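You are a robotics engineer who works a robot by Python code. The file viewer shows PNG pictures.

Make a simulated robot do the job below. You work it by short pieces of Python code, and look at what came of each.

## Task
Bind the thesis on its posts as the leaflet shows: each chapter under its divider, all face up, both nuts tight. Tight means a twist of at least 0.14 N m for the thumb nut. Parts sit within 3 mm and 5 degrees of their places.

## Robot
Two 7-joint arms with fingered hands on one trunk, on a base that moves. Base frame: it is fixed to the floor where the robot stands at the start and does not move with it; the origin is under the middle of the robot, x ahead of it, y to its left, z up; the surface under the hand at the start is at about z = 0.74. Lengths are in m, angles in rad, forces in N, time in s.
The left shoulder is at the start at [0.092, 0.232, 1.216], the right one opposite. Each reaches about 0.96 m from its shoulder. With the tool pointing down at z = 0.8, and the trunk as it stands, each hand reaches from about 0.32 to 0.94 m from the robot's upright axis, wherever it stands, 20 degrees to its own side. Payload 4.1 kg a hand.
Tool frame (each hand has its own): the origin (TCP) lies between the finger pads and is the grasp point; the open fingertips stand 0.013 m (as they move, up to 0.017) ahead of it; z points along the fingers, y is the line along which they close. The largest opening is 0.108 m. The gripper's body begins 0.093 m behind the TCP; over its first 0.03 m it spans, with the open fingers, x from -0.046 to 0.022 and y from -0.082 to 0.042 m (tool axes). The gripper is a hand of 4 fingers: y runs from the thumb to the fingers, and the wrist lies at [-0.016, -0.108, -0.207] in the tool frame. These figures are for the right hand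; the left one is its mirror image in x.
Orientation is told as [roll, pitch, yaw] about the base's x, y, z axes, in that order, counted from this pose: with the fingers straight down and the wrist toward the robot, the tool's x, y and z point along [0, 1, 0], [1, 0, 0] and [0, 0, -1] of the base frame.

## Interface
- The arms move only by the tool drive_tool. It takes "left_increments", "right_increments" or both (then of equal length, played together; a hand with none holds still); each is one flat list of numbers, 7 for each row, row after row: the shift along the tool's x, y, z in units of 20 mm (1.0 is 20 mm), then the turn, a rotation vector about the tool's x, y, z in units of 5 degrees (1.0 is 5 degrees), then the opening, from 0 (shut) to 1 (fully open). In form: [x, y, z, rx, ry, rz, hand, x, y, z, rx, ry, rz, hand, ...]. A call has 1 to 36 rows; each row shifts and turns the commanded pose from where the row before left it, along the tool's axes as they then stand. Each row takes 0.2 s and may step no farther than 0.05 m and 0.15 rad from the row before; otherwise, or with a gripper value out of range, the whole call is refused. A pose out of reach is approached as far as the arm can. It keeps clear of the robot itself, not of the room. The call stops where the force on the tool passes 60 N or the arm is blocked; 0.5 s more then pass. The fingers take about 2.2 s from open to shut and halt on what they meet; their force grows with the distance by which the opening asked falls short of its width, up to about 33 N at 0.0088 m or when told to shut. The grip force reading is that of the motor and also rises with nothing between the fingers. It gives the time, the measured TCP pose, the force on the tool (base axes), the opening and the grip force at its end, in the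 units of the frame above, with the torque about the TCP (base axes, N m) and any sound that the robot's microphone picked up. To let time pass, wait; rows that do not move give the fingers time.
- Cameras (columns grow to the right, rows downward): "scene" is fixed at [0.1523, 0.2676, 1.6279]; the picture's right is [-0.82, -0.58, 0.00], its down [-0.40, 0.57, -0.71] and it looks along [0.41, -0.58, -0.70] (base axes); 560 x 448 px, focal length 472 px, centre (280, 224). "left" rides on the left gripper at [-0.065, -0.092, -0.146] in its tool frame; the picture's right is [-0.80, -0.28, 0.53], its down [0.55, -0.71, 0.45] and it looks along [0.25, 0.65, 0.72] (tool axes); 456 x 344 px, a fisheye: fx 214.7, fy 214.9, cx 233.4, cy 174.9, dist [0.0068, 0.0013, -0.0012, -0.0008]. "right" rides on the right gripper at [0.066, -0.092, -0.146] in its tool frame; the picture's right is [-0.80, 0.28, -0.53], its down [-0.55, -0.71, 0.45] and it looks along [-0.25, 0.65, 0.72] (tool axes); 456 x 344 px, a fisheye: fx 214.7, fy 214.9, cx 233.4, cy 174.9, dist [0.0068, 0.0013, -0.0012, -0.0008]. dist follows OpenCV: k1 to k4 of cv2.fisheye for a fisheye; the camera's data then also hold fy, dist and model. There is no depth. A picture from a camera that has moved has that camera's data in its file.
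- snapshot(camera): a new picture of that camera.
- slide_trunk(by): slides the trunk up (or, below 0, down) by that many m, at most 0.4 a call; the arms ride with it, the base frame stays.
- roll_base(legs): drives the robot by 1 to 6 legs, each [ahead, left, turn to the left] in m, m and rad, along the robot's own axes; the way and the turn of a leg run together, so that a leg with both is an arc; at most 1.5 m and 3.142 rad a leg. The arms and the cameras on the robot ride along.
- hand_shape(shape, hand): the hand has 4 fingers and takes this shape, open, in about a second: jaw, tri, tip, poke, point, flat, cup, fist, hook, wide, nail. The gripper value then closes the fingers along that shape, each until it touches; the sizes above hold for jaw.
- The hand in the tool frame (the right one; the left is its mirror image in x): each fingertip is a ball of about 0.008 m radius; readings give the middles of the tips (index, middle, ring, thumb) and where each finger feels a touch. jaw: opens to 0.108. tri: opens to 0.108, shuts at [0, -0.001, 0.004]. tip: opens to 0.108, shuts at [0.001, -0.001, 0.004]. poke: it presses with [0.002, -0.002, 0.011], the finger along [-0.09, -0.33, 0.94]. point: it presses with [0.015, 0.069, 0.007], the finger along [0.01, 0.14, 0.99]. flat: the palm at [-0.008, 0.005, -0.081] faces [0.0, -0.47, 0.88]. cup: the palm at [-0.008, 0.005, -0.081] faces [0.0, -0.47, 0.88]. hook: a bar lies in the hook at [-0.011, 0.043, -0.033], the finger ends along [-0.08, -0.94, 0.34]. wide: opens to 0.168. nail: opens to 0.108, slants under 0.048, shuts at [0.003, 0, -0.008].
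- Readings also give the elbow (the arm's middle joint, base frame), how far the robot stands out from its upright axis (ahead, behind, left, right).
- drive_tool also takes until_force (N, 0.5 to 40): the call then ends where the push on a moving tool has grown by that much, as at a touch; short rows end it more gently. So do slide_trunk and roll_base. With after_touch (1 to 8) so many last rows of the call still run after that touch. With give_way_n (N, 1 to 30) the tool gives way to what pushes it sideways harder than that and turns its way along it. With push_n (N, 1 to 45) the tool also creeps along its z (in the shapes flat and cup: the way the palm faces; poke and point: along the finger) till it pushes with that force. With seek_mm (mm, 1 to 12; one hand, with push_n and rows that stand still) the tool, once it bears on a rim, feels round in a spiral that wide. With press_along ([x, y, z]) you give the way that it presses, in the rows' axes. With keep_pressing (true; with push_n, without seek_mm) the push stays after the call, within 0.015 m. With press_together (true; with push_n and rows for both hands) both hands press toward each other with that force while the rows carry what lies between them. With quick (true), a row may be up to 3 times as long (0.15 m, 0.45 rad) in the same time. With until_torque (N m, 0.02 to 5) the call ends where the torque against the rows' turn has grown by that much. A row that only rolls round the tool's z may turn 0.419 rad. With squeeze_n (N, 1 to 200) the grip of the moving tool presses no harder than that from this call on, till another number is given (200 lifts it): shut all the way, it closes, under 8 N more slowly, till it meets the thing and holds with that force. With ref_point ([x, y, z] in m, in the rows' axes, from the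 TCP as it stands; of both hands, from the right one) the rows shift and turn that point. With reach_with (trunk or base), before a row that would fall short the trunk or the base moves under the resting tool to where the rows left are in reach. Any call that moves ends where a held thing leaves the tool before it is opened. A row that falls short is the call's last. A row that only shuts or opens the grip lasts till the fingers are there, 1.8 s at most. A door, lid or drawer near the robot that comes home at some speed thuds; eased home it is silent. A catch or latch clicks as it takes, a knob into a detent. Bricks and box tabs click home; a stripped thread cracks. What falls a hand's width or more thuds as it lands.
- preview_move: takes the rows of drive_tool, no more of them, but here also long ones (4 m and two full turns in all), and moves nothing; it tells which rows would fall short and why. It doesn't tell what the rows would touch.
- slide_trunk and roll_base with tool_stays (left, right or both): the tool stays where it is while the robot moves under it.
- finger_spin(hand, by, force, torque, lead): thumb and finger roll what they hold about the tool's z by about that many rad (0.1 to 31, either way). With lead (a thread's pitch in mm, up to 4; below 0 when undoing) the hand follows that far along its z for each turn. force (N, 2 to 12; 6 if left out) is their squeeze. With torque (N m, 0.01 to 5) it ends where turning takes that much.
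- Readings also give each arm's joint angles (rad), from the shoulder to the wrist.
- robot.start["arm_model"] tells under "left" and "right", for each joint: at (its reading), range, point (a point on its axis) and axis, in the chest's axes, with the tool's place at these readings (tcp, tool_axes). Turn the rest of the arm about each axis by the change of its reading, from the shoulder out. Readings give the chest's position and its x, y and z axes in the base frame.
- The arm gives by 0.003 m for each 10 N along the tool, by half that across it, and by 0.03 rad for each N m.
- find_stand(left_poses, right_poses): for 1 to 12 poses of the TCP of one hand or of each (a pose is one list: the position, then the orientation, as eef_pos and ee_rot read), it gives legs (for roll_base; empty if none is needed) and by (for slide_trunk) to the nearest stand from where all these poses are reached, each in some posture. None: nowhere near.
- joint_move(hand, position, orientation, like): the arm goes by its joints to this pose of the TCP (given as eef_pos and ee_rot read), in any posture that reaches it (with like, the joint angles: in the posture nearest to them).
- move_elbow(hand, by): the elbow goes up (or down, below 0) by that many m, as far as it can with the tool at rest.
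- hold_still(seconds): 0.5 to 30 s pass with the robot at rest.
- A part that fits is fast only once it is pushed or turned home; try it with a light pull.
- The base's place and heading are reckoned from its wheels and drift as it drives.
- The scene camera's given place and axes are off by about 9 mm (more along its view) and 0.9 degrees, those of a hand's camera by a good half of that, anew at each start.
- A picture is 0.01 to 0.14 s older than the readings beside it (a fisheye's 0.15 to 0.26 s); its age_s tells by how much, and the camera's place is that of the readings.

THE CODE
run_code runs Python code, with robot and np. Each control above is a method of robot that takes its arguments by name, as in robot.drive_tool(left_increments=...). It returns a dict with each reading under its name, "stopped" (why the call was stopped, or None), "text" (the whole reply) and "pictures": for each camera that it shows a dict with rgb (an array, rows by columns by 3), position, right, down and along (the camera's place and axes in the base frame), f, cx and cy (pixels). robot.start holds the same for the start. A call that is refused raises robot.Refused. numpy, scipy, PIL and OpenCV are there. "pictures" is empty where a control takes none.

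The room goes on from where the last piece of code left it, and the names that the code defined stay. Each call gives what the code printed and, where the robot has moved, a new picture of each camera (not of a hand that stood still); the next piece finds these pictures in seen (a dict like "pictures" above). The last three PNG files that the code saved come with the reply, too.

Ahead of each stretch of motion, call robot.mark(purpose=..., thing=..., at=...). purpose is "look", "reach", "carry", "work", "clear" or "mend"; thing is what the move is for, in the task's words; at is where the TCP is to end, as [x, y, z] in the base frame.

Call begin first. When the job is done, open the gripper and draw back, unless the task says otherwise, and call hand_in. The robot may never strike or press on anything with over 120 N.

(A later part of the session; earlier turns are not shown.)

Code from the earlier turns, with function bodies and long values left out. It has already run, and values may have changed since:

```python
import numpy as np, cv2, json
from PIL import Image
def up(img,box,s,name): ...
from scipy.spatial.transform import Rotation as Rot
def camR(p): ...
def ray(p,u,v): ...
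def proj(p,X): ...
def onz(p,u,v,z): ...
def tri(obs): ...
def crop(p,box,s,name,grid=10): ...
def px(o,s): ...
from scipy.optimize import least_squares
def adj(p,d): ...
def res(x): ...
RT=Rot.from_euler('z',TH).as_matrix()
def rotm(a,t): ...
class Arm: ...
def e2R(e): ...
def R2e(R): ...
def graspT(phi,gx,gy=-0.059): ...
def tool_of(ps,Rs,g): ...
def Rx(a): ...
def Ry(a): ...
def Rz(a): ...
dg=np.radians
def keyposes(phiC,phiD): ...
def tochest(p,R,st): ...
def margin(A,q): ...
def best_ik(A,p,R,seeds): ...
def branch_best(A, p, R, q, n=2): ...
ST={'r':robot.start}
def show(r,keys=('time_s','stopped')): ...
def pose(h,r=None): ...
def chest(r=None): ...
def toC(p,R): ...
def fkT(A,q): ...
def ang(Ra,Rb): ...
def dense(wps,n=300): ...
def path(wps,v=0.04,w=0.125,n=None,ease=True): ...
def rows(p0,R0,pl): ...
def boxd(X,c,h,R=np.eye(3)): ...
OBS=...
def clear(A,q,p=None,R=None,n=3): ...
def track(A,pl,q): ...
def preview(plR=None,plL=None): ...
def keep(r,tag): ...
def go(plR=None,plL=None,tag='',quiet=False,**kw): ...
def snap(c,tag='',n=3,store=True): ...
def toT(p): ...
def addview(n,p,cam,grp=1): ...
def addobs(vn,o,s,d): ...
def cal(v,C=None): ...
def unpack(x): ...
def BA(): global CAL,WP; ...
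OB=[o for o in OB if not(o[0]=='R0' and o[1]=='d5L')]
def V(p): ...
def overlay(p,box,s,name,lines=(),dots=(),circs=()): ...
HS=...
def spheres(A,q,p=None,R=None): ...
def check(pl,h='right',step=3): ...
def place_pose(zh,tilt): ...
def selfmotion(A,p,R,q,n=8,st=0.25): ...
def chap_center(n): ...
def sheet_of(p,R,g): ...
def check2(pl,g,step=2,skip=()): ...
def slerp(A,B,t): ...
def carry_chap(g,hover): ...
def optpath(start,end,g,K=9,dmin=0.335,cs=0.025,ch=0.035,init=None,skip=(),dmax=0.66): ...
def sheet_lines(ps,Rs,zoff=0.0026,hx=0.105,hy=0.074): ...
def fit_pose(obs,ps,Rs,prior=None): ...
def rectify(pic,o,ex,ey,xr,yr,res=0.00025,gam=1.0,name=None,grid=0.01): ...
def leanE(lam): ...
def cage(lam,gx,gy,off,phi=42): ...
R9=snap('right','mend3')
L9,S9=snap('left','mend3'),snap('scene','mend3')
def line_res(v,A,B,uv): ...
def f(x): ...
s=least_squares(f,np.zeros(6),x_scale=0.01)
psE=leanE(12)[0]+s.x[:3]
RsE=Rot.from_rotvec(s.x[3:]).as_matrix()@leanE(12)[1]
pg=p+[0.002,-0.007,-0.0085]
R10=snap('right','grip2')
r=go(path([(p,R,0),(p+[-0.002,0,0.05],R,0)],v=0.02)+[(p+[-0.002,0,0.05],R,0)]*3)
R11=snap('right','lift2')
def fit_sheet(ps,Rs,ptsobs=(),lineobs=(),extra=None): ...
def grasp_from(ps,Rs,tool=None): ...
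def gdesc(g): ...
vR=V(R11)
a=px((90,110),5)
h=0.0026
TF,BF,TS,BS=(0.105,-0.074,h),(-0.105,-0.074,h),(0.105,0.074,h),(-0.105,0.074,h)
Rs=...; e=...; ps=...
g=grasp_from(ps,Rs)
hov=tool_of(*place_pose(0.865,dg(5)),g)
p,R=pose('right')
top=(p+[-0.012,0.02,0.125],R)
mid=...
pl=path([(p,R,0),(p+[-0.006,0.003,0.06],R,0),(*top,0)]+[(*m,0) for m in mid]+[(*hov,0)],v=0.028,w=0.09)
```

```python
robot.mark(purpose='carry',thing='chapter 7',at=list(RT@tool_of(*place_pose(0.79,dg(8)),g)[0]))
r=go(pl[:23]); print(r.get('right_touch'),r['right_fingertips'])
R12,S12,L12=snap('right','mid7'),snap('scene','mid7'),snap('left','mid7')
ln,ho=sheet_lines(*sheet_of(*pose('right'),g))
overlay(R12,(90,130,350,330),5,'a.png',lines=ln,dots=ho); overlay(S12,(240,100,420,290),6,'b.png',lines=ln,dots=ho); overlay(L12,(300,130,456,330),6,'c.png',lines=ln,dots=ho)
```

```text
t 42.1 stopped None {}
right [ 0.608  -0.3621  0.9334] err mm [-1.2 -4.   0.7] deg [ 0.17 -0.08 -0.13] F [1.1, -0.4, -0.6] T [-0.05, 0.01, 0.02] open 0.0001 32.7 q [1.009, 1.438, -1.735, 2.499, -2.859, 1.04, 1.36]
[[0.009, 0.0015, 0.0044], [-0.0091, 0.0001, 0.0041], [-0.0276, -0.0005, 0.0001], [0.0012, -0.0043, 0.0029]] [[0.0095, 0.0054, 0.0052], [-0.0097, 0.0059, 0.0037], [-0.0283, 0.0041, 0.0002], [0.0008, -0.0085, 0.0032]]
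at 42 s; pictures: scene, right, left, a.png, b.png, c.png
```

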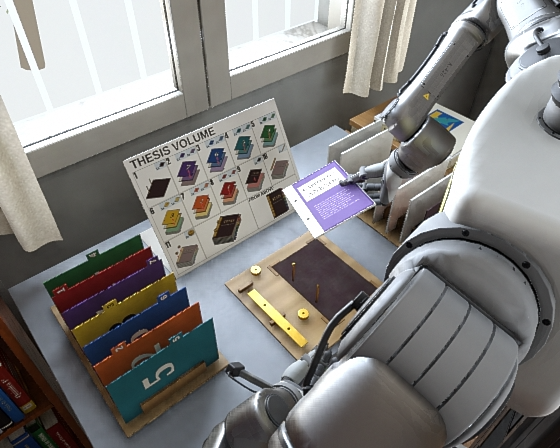

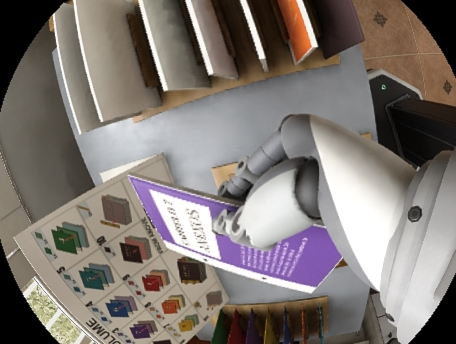

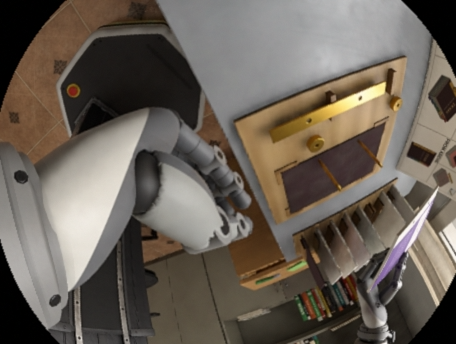

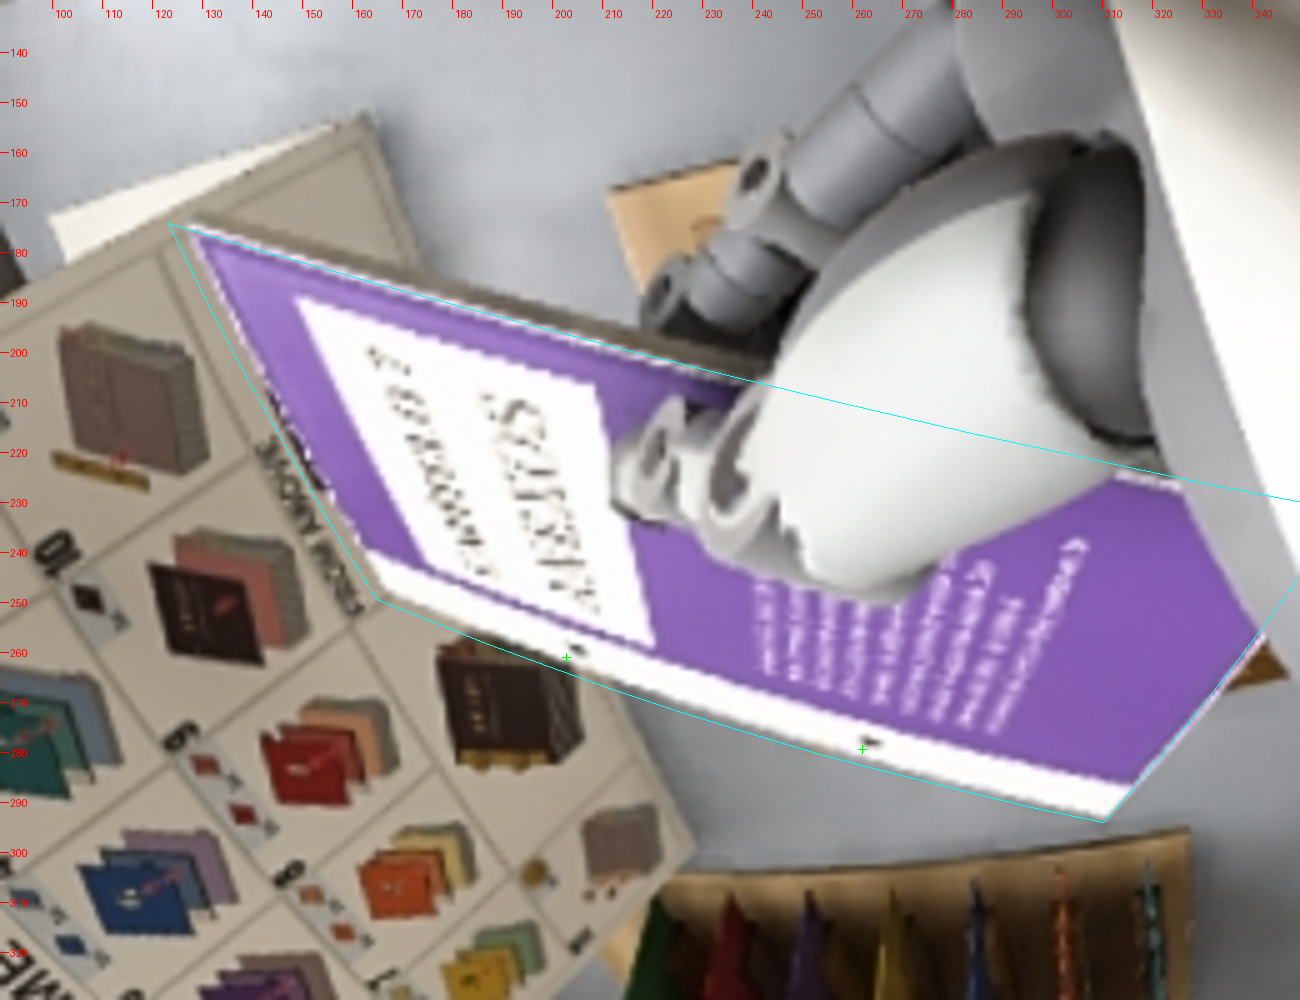

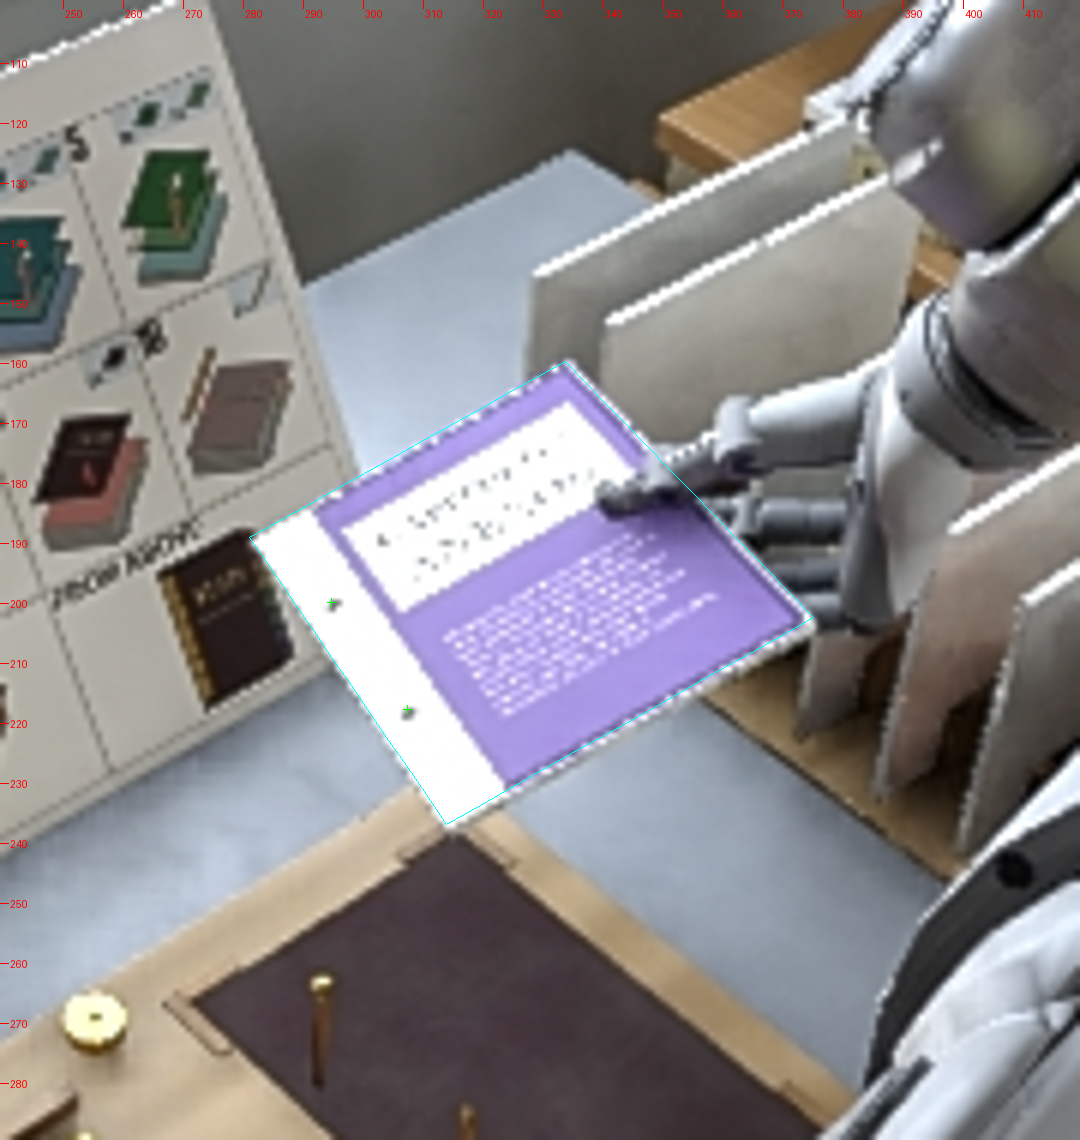

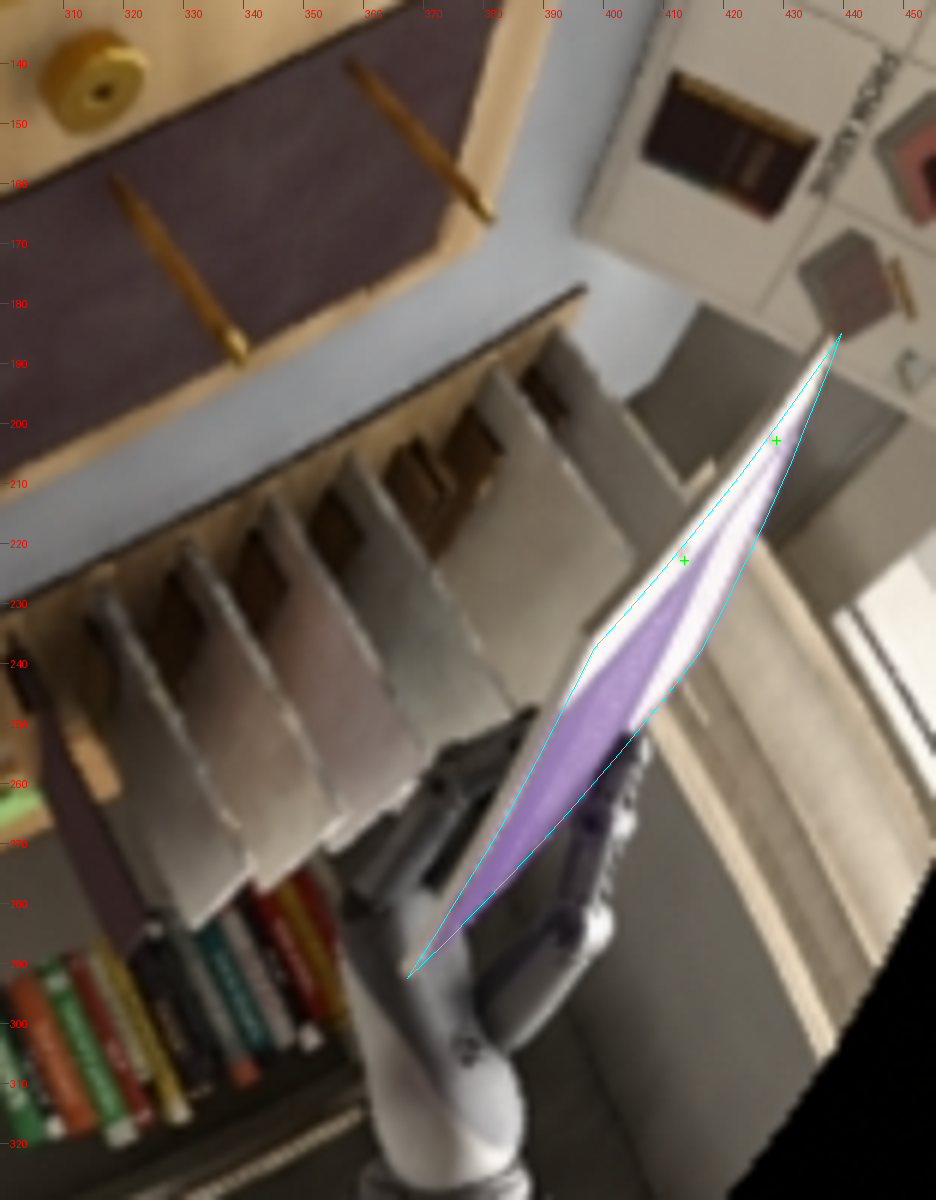

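```python
hov2=tool_of(*place_pose(0.831,dg(6)),g)
pl2=path([(*pose('right'),0),pl[24],(hov[0]+[0.004,-0.003,0],hov[1],0),(*hov2,0)],v=0.025,w=0.08); print(len(pl2)); check2(pl2,g); rr=preview(pl2)
if 'every row' in rr['text']:
    r=go(pl2); print(r.get('right_touch'),r['right_elbow'])
    R13,S13,L13=snap('right','hov7'),snap('scene','hov7'),snap('left','hov7')
    ln,ho=sheet_lines(*sheet_of(*pose('right'),g))
    overlay(R13,(110,150,350,330),5.5,'a.png',lines=ln,dots=ho); overlay(S13,(255,195,405,345),8,'b.png',lines=ln,dots=ho); overlay(L13,(275,130,425,280),8,'c.png',lines=ln,dots=ho)
```

```text
9
0 [ 0.604 -0.357  0.929] [ 0.79  1.46 -1.51  2.49 -2.86  1.02  1.25] 0.0 [(0.058, 'knI', 'crack')] sheet [(0.066, 'crack'), (0.083, 'leaf')]
2 [ 0.586 -0.337  0.91 ] [ 0.07  1.35 -0.78  2.43 -2.86  0.91  0.83] 0.0 [(0.062, 'knI', 'crack')] sheet [(0.073, 'posts'), (0.093, 'crack')]
4 [ 0.567 -0.319  0.896] [-0.24  1.2  -0.52  2.36 -2.85  0.7   0.51] 0.0 [(0.063, 'palm', 'crack')] sheet [(0.063, 'posts'), (0.117, 'torso')]
6 [ 0.547 -0.303  0.871] [-0.35  1.1  -0.49  2.25 -2.84  0.49  0.28] 0.0 [(0.051, 'ring', 'crack')] sheet [(0.046, 'posts'), (0.094, 'torso')]
8 [ 0.544 -0.3    0.842] [-0.37  1.02 -0.49  2.18 -2.82  0.46  0.17] 0.0 [(0.04, 'pipM', 'board')] sheet [(0.017, 'posts'), (0.077, 'board')]
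every row is in reach
right fingertips at the last pose, as now bent (base frame): [[0.461, -0.43, 0.837], [0.449, -0.416, 0.834], [0.434, -0.404, 0.834], [0.454, -0.422, 0.851]]
t 44.5 stopped None {}
right [ 0.5444 -0.2981  0.8426] err mm [0.2 2.  0.6] deg [-0.04  0.08  0.41] F [0.1, 0.4, -0.2] T [-0.08, 0.02, 0.03] open 0.0001 32.8 q [-0.342, 1.026, -0.531, 2.178, -2.873, 0.464, 0.23]
[[0.009, 0.002, 0.005], [-0.009, 0.0015, 0.0039], [-0.0281, -0.0002, 0.0002], [0.0014, -0.003, 0.0025]] [0.073, -0.7468, 1.1112]
at 44 s; pictures: scene, right, left, a.png, b.png, c.png
```

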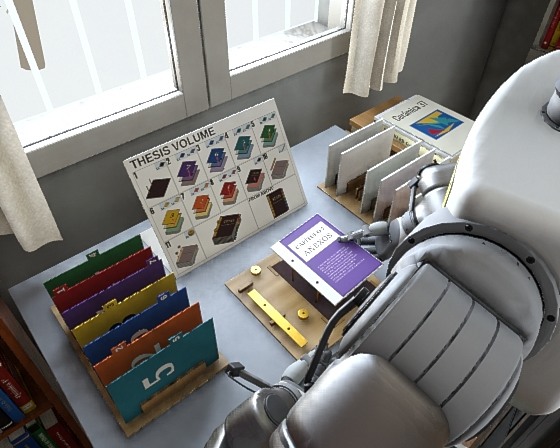

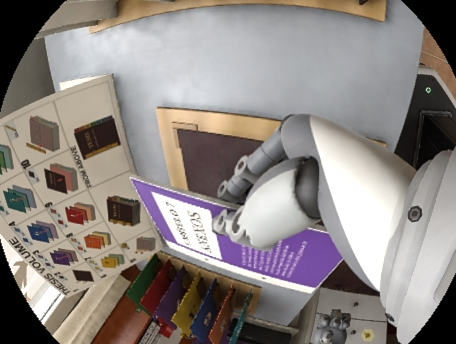

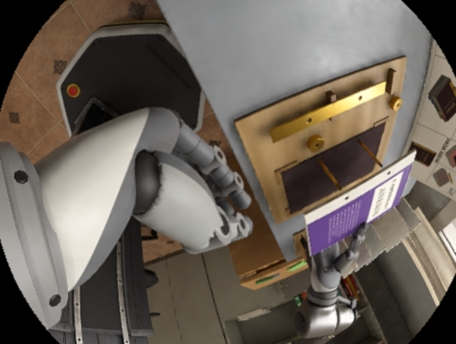

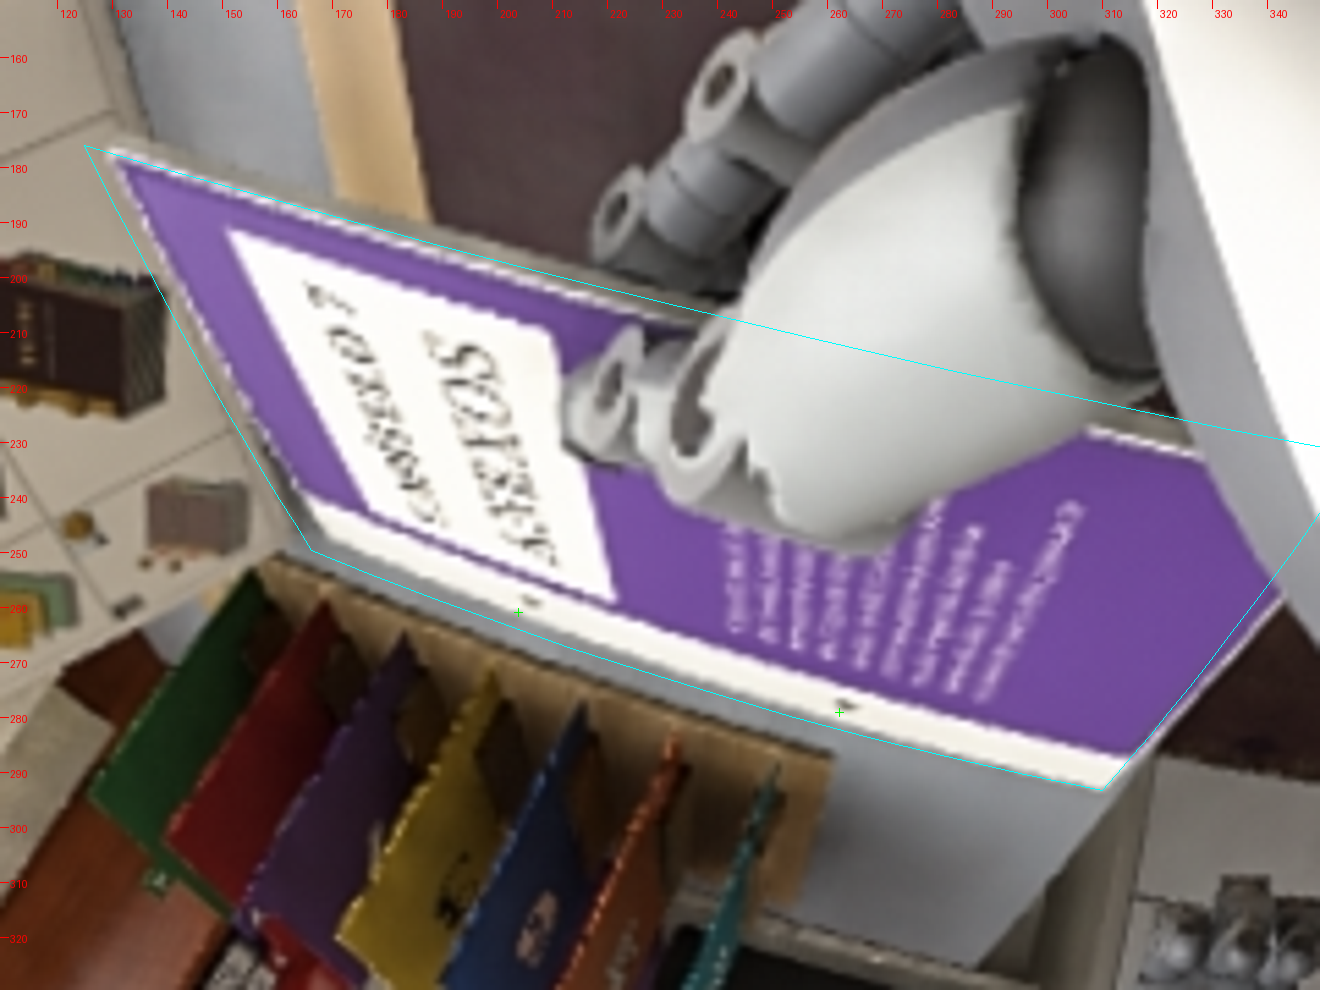

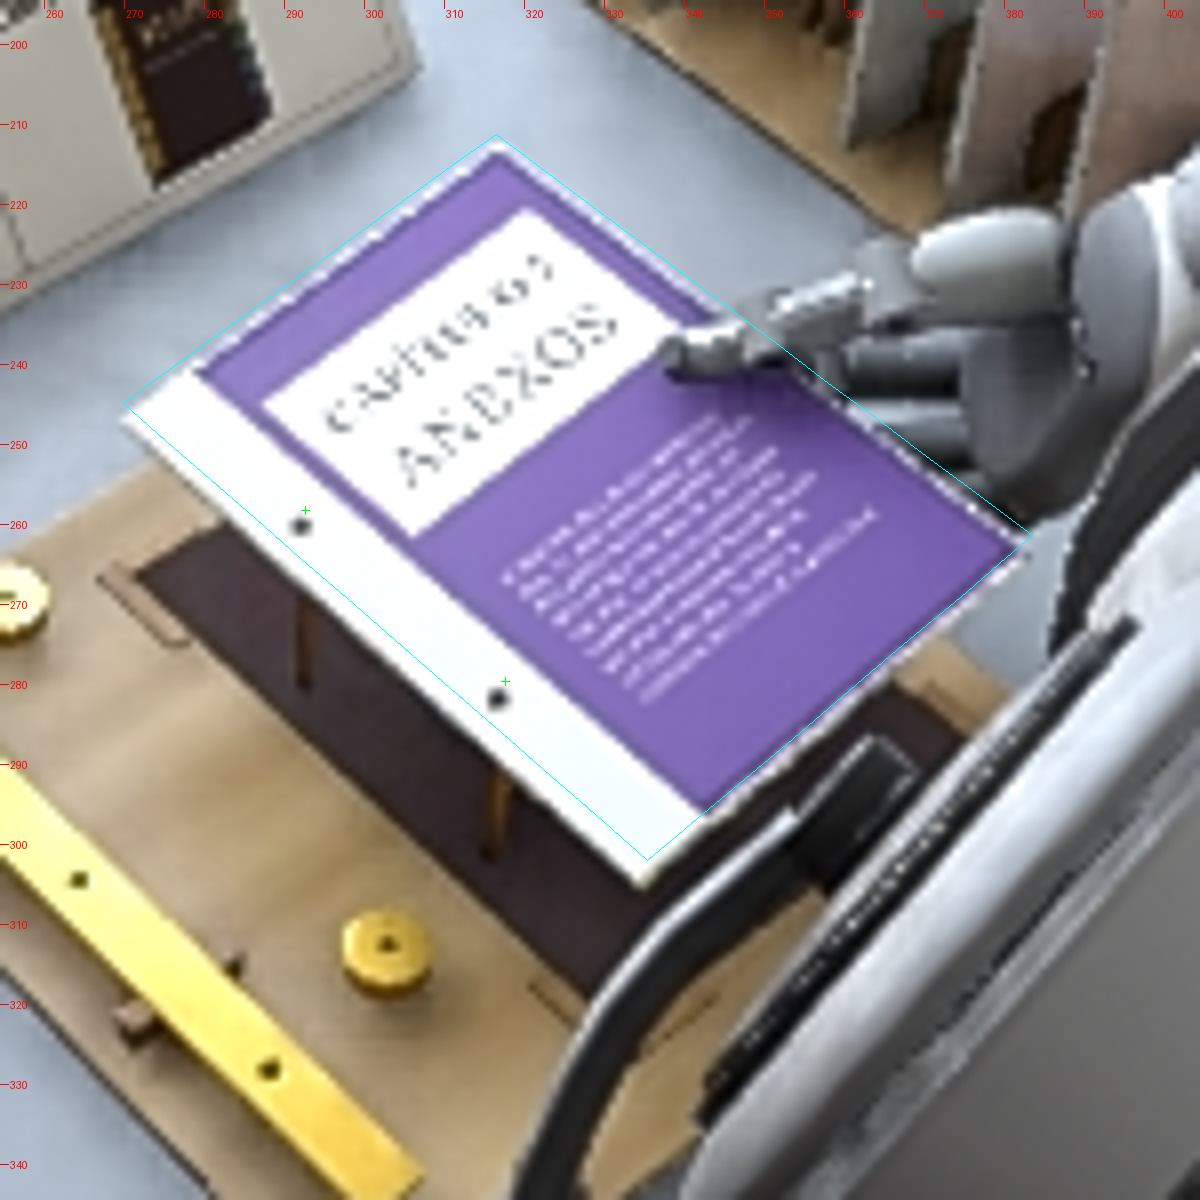

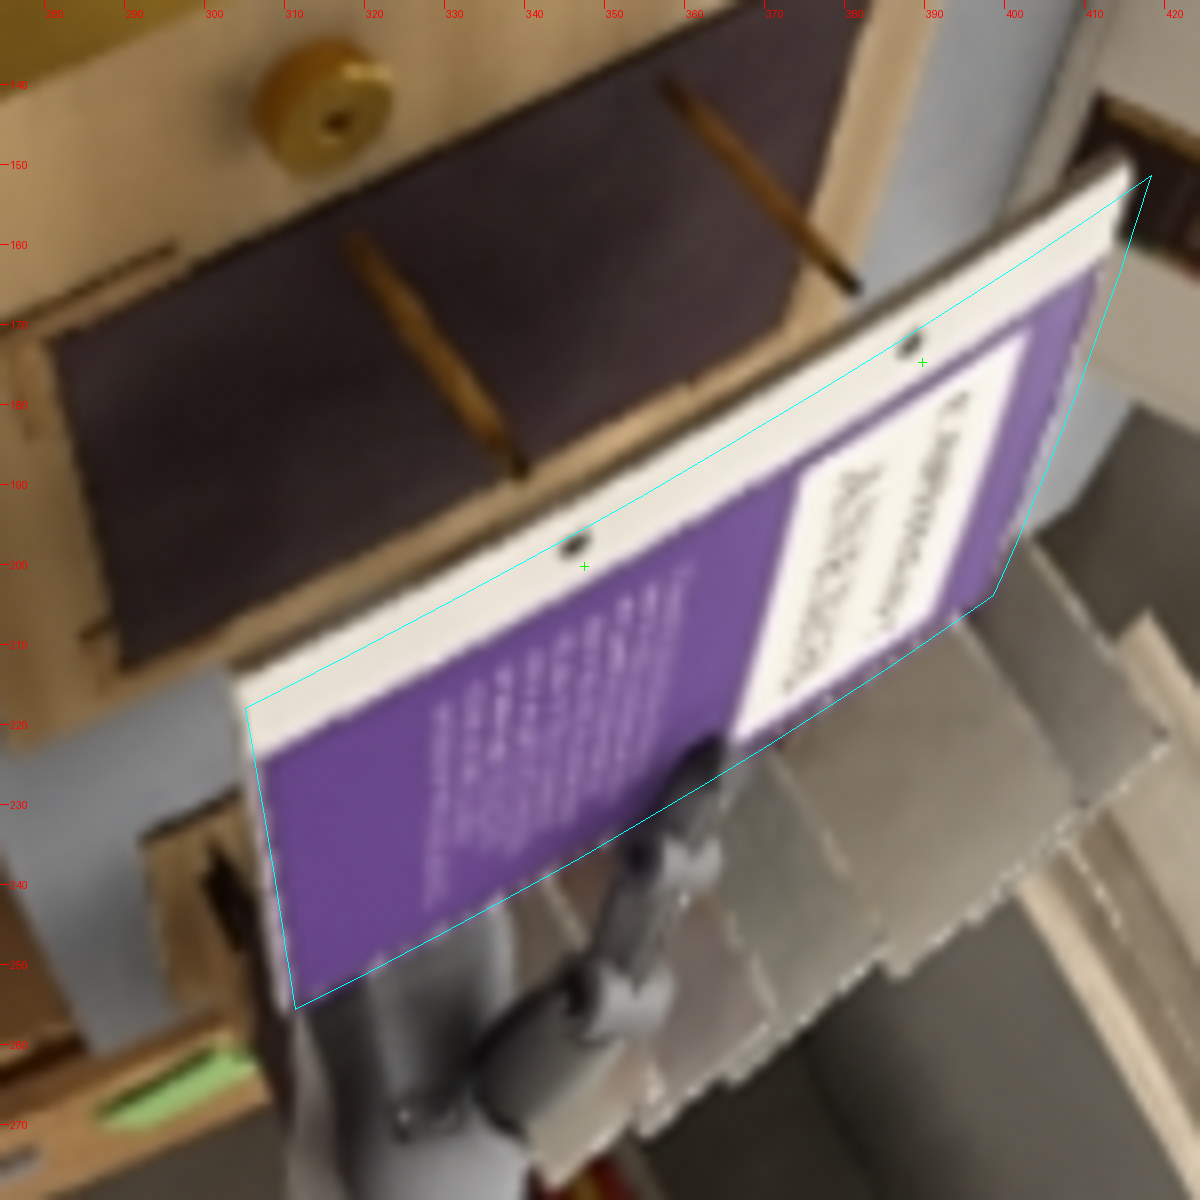

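```python
def gray(p): 
    f=p.get('f32',p['rgb']).astype(np.float32); return f.mean(2)
def blob(p,uv,rad=3,srch=4,sign=-1,ch=None):
    G=gray(p) if ch is None else ch
    Gs=cv2.GaussianBlur(G,(0,0),0.9)-cv2.GaussianBlur(G,(0,0),2.2)
    x,y=int(round(uv[0])),int(round(uv[1])); w=sign*Gs[y-srch:y+srch+1,x-srch:x+srch+1]
    j,i=np.unravel_index(np.argmax(w),w.shape); c=np.array([x-srch+i,y-srch+j],float)
    for it in range(4):
        xs,ys=np.meshgrid(np.arange(-rad,rad+.01,.25),np.arange(-rad,rad+.01,.25))
        P=cv2.remap(G,(xs+c[0]).astype(np.float32),(ys+c[1]).astype(np.float32),cv2.INTER_CUBIC); rr=np.hypot(xs,ys)
        bg=np.median(P[(rr>rad-0.6)&(rr<=rad)]); D=sign*(P-bg)*(rr<=rad-0.3); pk=D.max(); D=np.maximum(D-0.35*pk,0)
        c=c+np.array([(D*xs).sum(),(D*ys).sum()])/D.sum()
    return c,pk
fR=px((110,150),5.5); fS=px((255,195),8); fL=px((275,130),8)
H13={}
for k,(a_,b_,c_) in dict(far=((531,601),(301,526),(909,344)),near=((847,706),(497,699),(573,545))).items():
    H13[k]=[blob(R13,fR(*a_),srch=1)[0],blob(S13,fS(*b_),srch=1)[0],blob(L13,fL(*c_),srch=1)[0]]
    print(k,H13[k],tri([(V(pp),*uv) for pp,uv in zip((R13,S13,L13),H13[k])]))
crop(R13,(20,0,230,190),6,'a.png'); crop(R13,(110,235,290,344),7,'b.png'); crop(R12,(0,0,400,200),3.4,'c.png')
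```

```text
far [array([206.1092, 258.9362]), array([292.1887, 260.3254]), array([388.4037, 172.5691])] (array([ 0.5824, -0.1809,  0.8297]), [array([-0.2,  0.3]), array([ 0.1, -0.2]), array([-0.4, -0.4])])
near [array([263.2732, 277.7657]), array([316.7184, 281.9226]), array([346.3384, 197.6793])] (array([ 0.5024, -0.1801,  0.8307]), [array([-0. ,  0.2]), array([ 0. , -0.2]), array([-0.3, -0.2])])
at 44 s; pictures: a.png, b.png, c.png
```

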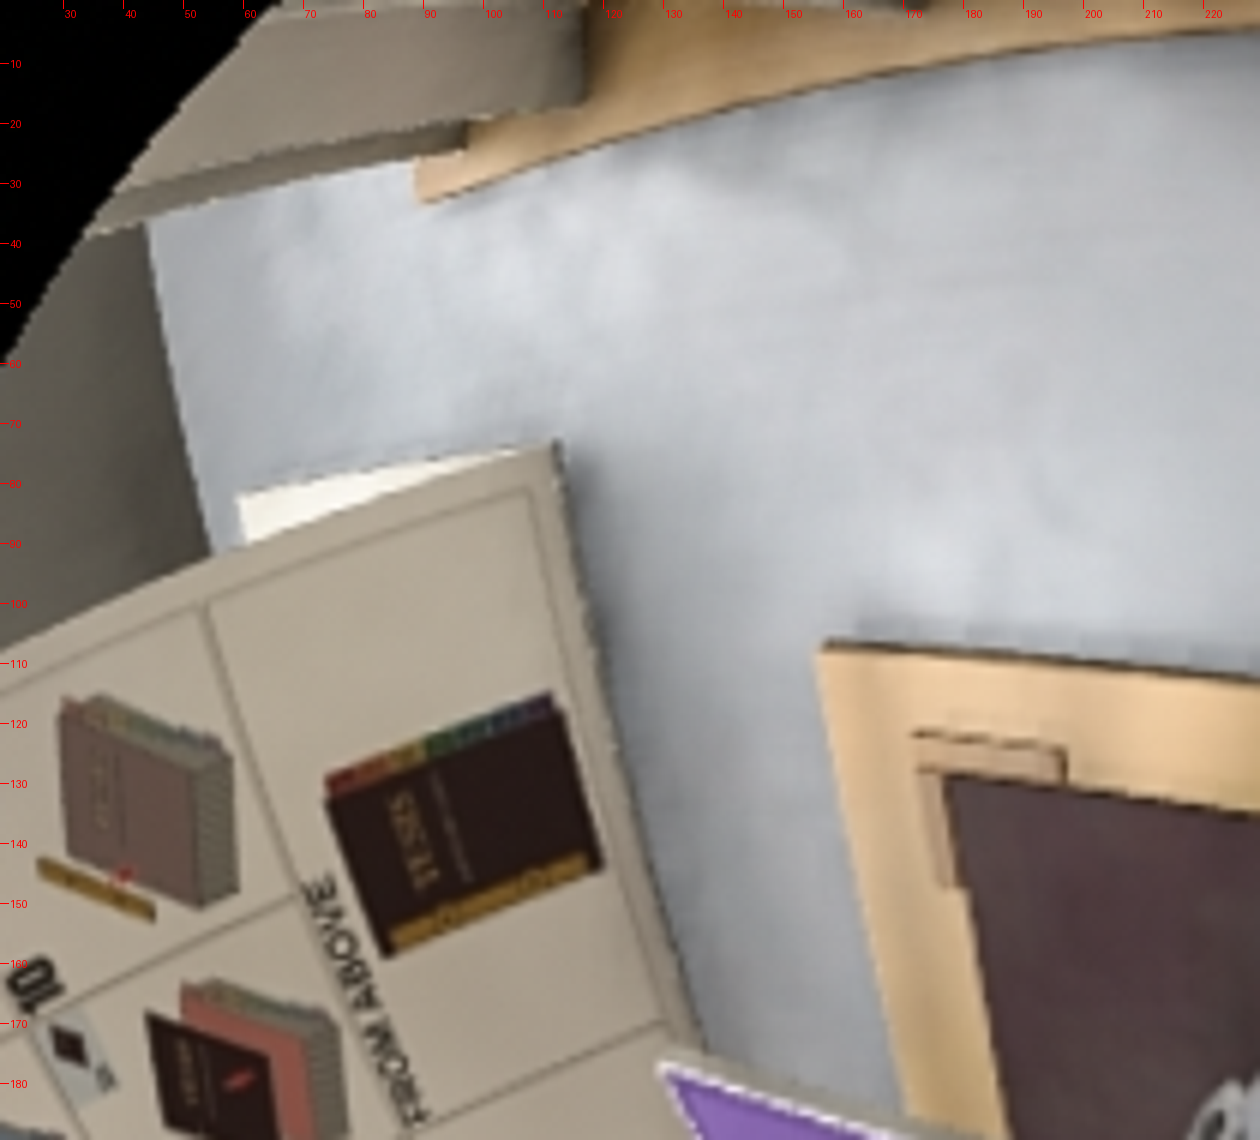

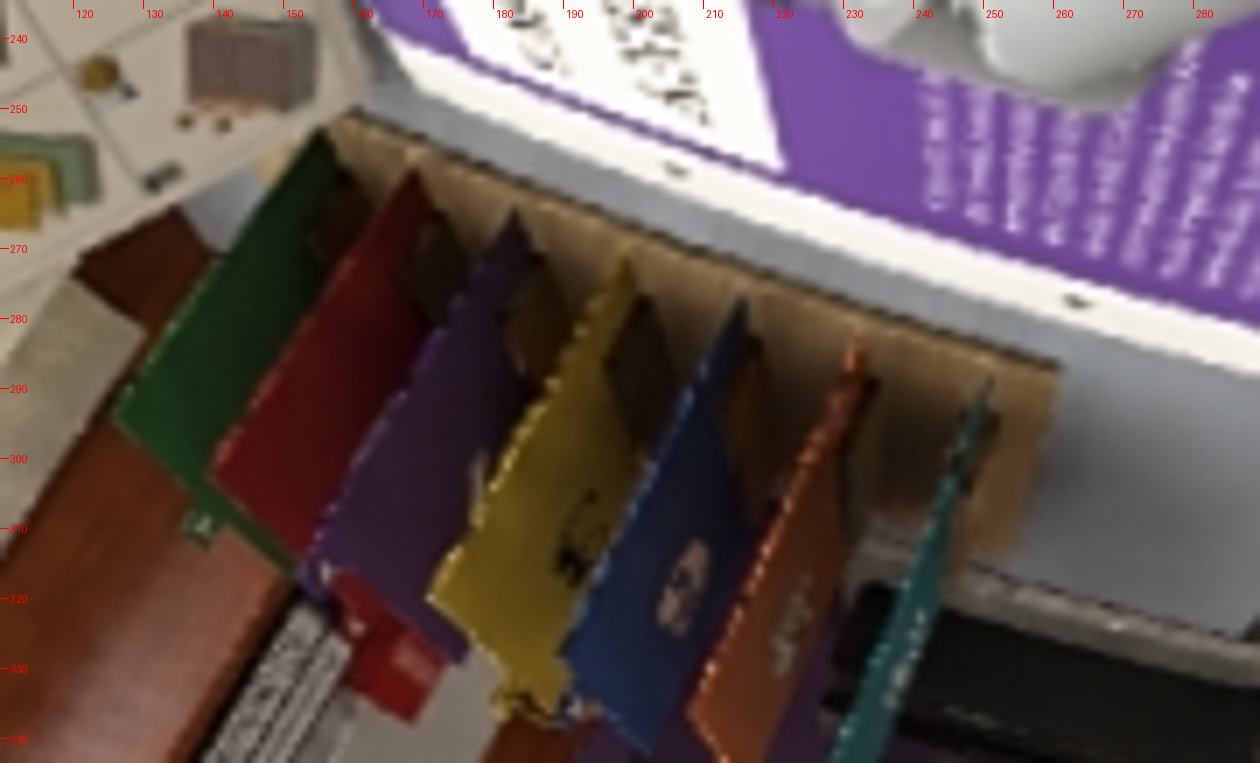

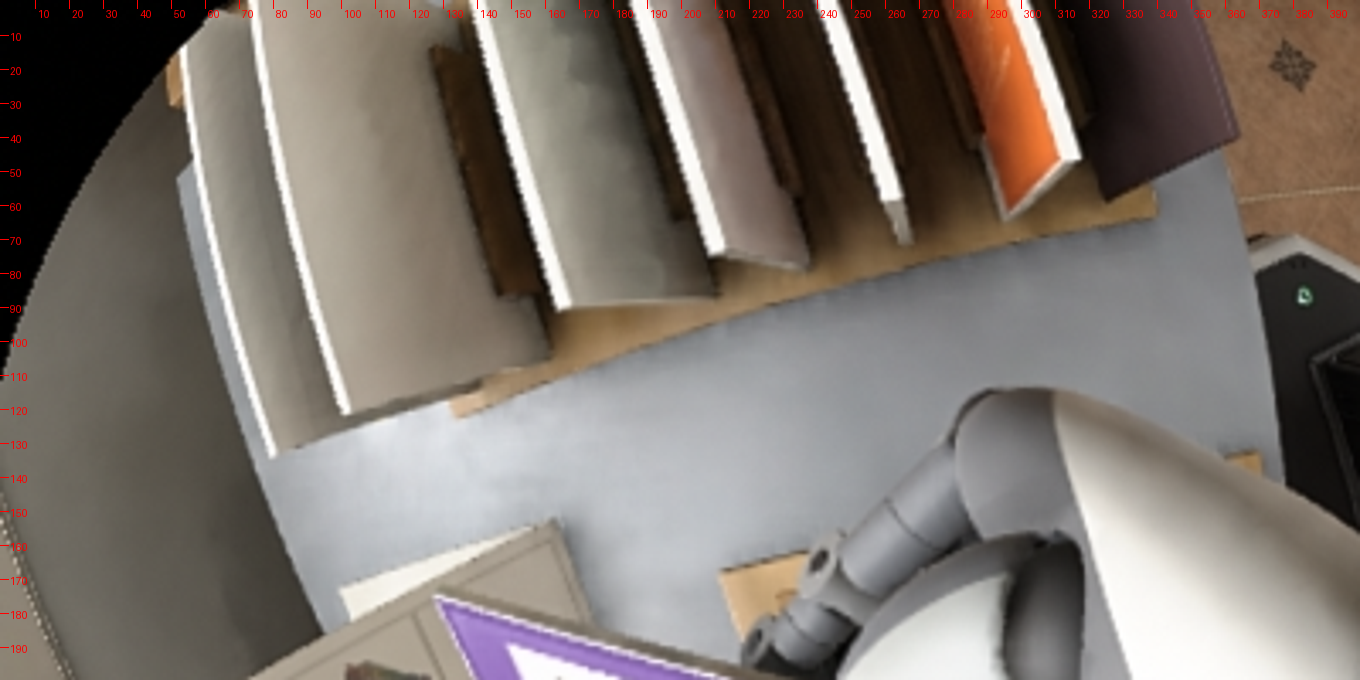

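```python
addview('R13',R13,'right'); addview('L13',L13,'left'); addview('R12',R12,'right')
addobs('L13',(275,130),8,dict(p2t=(525,478),p1t=(858,292),p2b=(352,238),p1b=(663,80),n2=(337,120),cNL=(52,340),cNR=(122,668)))
addobs('R13',(20,0),6,dict(bFR=(819,651),cFR=(944,773),crFL=(420,203),lfBR=(553,447)))
addobs('R13',(110,235),7,dict(rackNR=(1060,371),d4R=(113,415),d1R=(213,472),d3R=(429,600),d6R=(562,655),d2R=(692,708),d4Rb=(320,130),d5Rb=(989,378)))
addobs('R12',(0,0),3.4,dict(GL=(273,457),CL=(716,254),BL=(890,204),AL=(1071,160),covL=(1238,136),crFL=(458,418),crNL=(1158,217),lfBR=(552,520),bFR=(719,572),bNR=(1259,453)))
for k in H13:
    for vn,uv in zip(('R13','S','L13'),H13[k]): OB.append((vn,'H13'+k,*uv))
addobs('R13',(110,150),5.5,dict(s13TF=(105,150),s13BS=(1108,792))); addobs('S',(255,195),8,dict(s13TF=(497,141),s13BS=(641,874))); addobs('L13',(275,130),8,dict(s13BS=(236,690)))
BA()
for k in ['p1t','p2t','p1b','p2b','H13far','H13near','s13TF','s13BS','cFL','cNL','cFR','cNR','bFR']: print(k,WP[k])
```

```text
{'scene': array([ 0.0083, -0.0049, -0.0015,  0.0082, -0.005 ,  0.0033]), 'right': array([ 0.0057,  0.0018, -0.0005,  0.0007, -0.0065,  0.0066]), 'left': array([-0.0033,  0.003 ,  0.0053,  0.0056, -0.0011,  0.002 ]), 'drift': array([ 0.0007, -0.0013, -0.0036])}
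S rms 0.29 []
R0 rms 0.38 [('d7R', [0.2, 1.2]), ('d1R', [0.4, 1.3]), ('lfTL', [0.4, -1.3])]
L0 rms 0.38 [('d6L', [1.3, -0.2])]
R1 rms 0.35 []
L1 rms 0.35 []
R2 rms 0.24 []
L2 rms 0.33 []
R3 rms 0.23 []
R13 rms 0.62 [('cFR', [-0.0, 1.9]), ('lfBR', [-1.6, 1.4])]
L13 rms 0.33 []
R12 rms 0.54 [('GL', [-0.9, -1.6])]
p1t [ 0.583  -0.1856  0.8138]
p2t [ 0.5032 -0.1855  0.8138]
p1b [ 0.5831 -0.1857  0.751 ]
p2b [ 0.5032 -0.1855  0.7509]
H13far [ 0.5821 -0.1815  0.8293]
H13near [ 0.502  -0.1806  0.8303]
s13TF [ 0.6466 -0.3162  0.8464]
s13BS [ 0.4361 -0.1683  0.8306]
cFL [ 0.6471 -0.1745  0.7513]
cNL [ 0.4392 -0.1737  0.7508]
cFR [ 0.6481 -0.322   0.7507]
cNR [ 0.4382 -0.3205  0.7504]
bFR [ 0.6821 -0.3481  0.7457]
at 44 s; pictures: none, as the robot has not moved
```

```python
POSTS=np.array([[0.5831,-0.18565,0.8138],[0.5032,-0.1855,0.8138]]); POST=POSTS.mean(0); YAW=np.arctan2(*(POSTS[0]-POSTS[1])[[1,0]])
OBS['posts']=(np.array([POST[0],POST[1],0.783]),np.array([0.043,0.003,0.031]),np.eye(3))
OBS['board']=(np.array([0.544,-0.203,0.743]),np.array([0.139,0.143,0.008]),np.eye(3))
def place_pose(zh,tilt,du=0,dv=0,roll=0):
    Rs=Rz(YAW)@Ry(roll)@Rx(-tilt); return np.array([POST[0]+du,POST[1]+dv,zh])-Rs@np.array([0,0.062,0]),Rs
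def snap3(tag): return [snap(c,tag) for c in('right','scene','left')]
def pinch_y():
    f=np.array(ST['r']['right_fingertips']); return (0.75*f[0,1]+0.25*f[1,1]+f[3,1])/2
def measure(g,t,pics,srch=3,sign=-1,use=(0,1,2),show_=True):
    ps,Rs=sheet_of(*pose('right'),g); ob=[]
    for i in use:
        v=V(pics[i])
        for a_ in(1,-1):
            X=np.array([0.04*a_,0.062,t/2]); uv,pk=blob(pics[i],proj(v,ps+Rs@X),srch=srch,sign=sign); ob.append((v,X,uv))
    p,R=pose('right'); pin=p+R@np.array([0.002,pinch_y(),0.003])
    ps,Rs,e=fit_sheet(ps,Rs,ob,extra=lambda ps,Rs:[Rs[:,2]@(pin-ps)/0.001])
    g2=grasp_from(ps,Rs)
    Hm=np.array([ps+Rs@[0.04*a_,0.062,0] for a_ in(1,-1)])
    print('res',e); print('holes-posts mm (mid-plane)',np.round((Hm-POSTS)*1e3,1).tolist(),'tilt %.1f'%np.degrees(np.arcsin(Rs[1,2])),gdesc(g2))
    if show_: montage(pics,ps,Rs,t)
    return g2
def montage(pics,ps=None,Rs=None,t=0.005,name='a.png'):
    ln,ho=sheet_lines(ps,Rs,t/2) if ps is not None else ((),())
    ims=[overlay(pics[0],(120,160,350,305),4,None,lines=ln,dots=ho),overlay(pics[1],(255,205,395,335),5,None,lines=ln,dots=ho),overlay(pics[2],(270,115,425,245),5,None,lines=ln,dots=ho)]
    M=Image.new('RGB',(1475,1230)); M.paste(ims[0],(0,0)); M.paste(ims[1],(0,580)); M.paste(ims[2],(700,580)); M.save(name)
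g=grasp_from(*fit_sheet(*sheet_of(*pose('right'),g),[(V(pp),(0.04*s_,0.062,0.0026),uv) for k,s_ in(('far',1),('near',-1)) for pp,uv in zip((R13,S13,L13),H13[k])]+[(V(R13),TF,fR(105,150))])[:2])
g=measure(g,0.0052,[R13,S13,L13],show_=False)
tg=tool_of(*place_pose(POST[2]+0.0026+0.003,dg(4)),g)
pl=path([(*pose('right'),0),(*tg,0)],n=3); r=go(pl)
P3=snap3('near7'); g=measure(g,0.0052,P3)
```

```text
res [-2.3  0.8  0.8  0.3  0.7  0.1 -0.  -0.4 -1.8 -0.9 -0.1 -0.1  0. ]
holes-posts mm (mid-plane) [[-1.9, 2.4, 9.9], [-1.8, 4.9, 14.0]] tilt 9.3 tcp in sheet mm [  6.1 -55.3  -1.9] phi 36.7 tool-vs-sheet rot(xyz tool) [ 3.7  0.2 -5.6]
t 45.6 stopped None {}
right [ 0.547  -0.3026  0.8249] err mm [-2.   0.1 -0.8] deg [ 0.08 -0.14 -0.19] F [-0.5, -1.0, -1.4] T [-0.07, 0.0, 0.0] open 0.0001 32.8 q [-0.361, 0.991, -0.536, 2.023, -2.773, 0.213, 0.086]
res [-3.1  0.7  0.8  0.5  0.7  0.7  0.2  0.  -1.8 -1.1 -0.3 -0.   0. ]
holes-posts mm (mid-plane) [[-1.4, 0.1, 4.5], [-1.5, -0.1, 4.6]] tilt 4.2 tcp in sheet mm [  5.3 -55.2  -2. ] phi 37.0 tool-vs-sheet rot(xyz tool) [ 4.   0.2 -5.6]
at 46 s; pictures: scene, right, a.png
```

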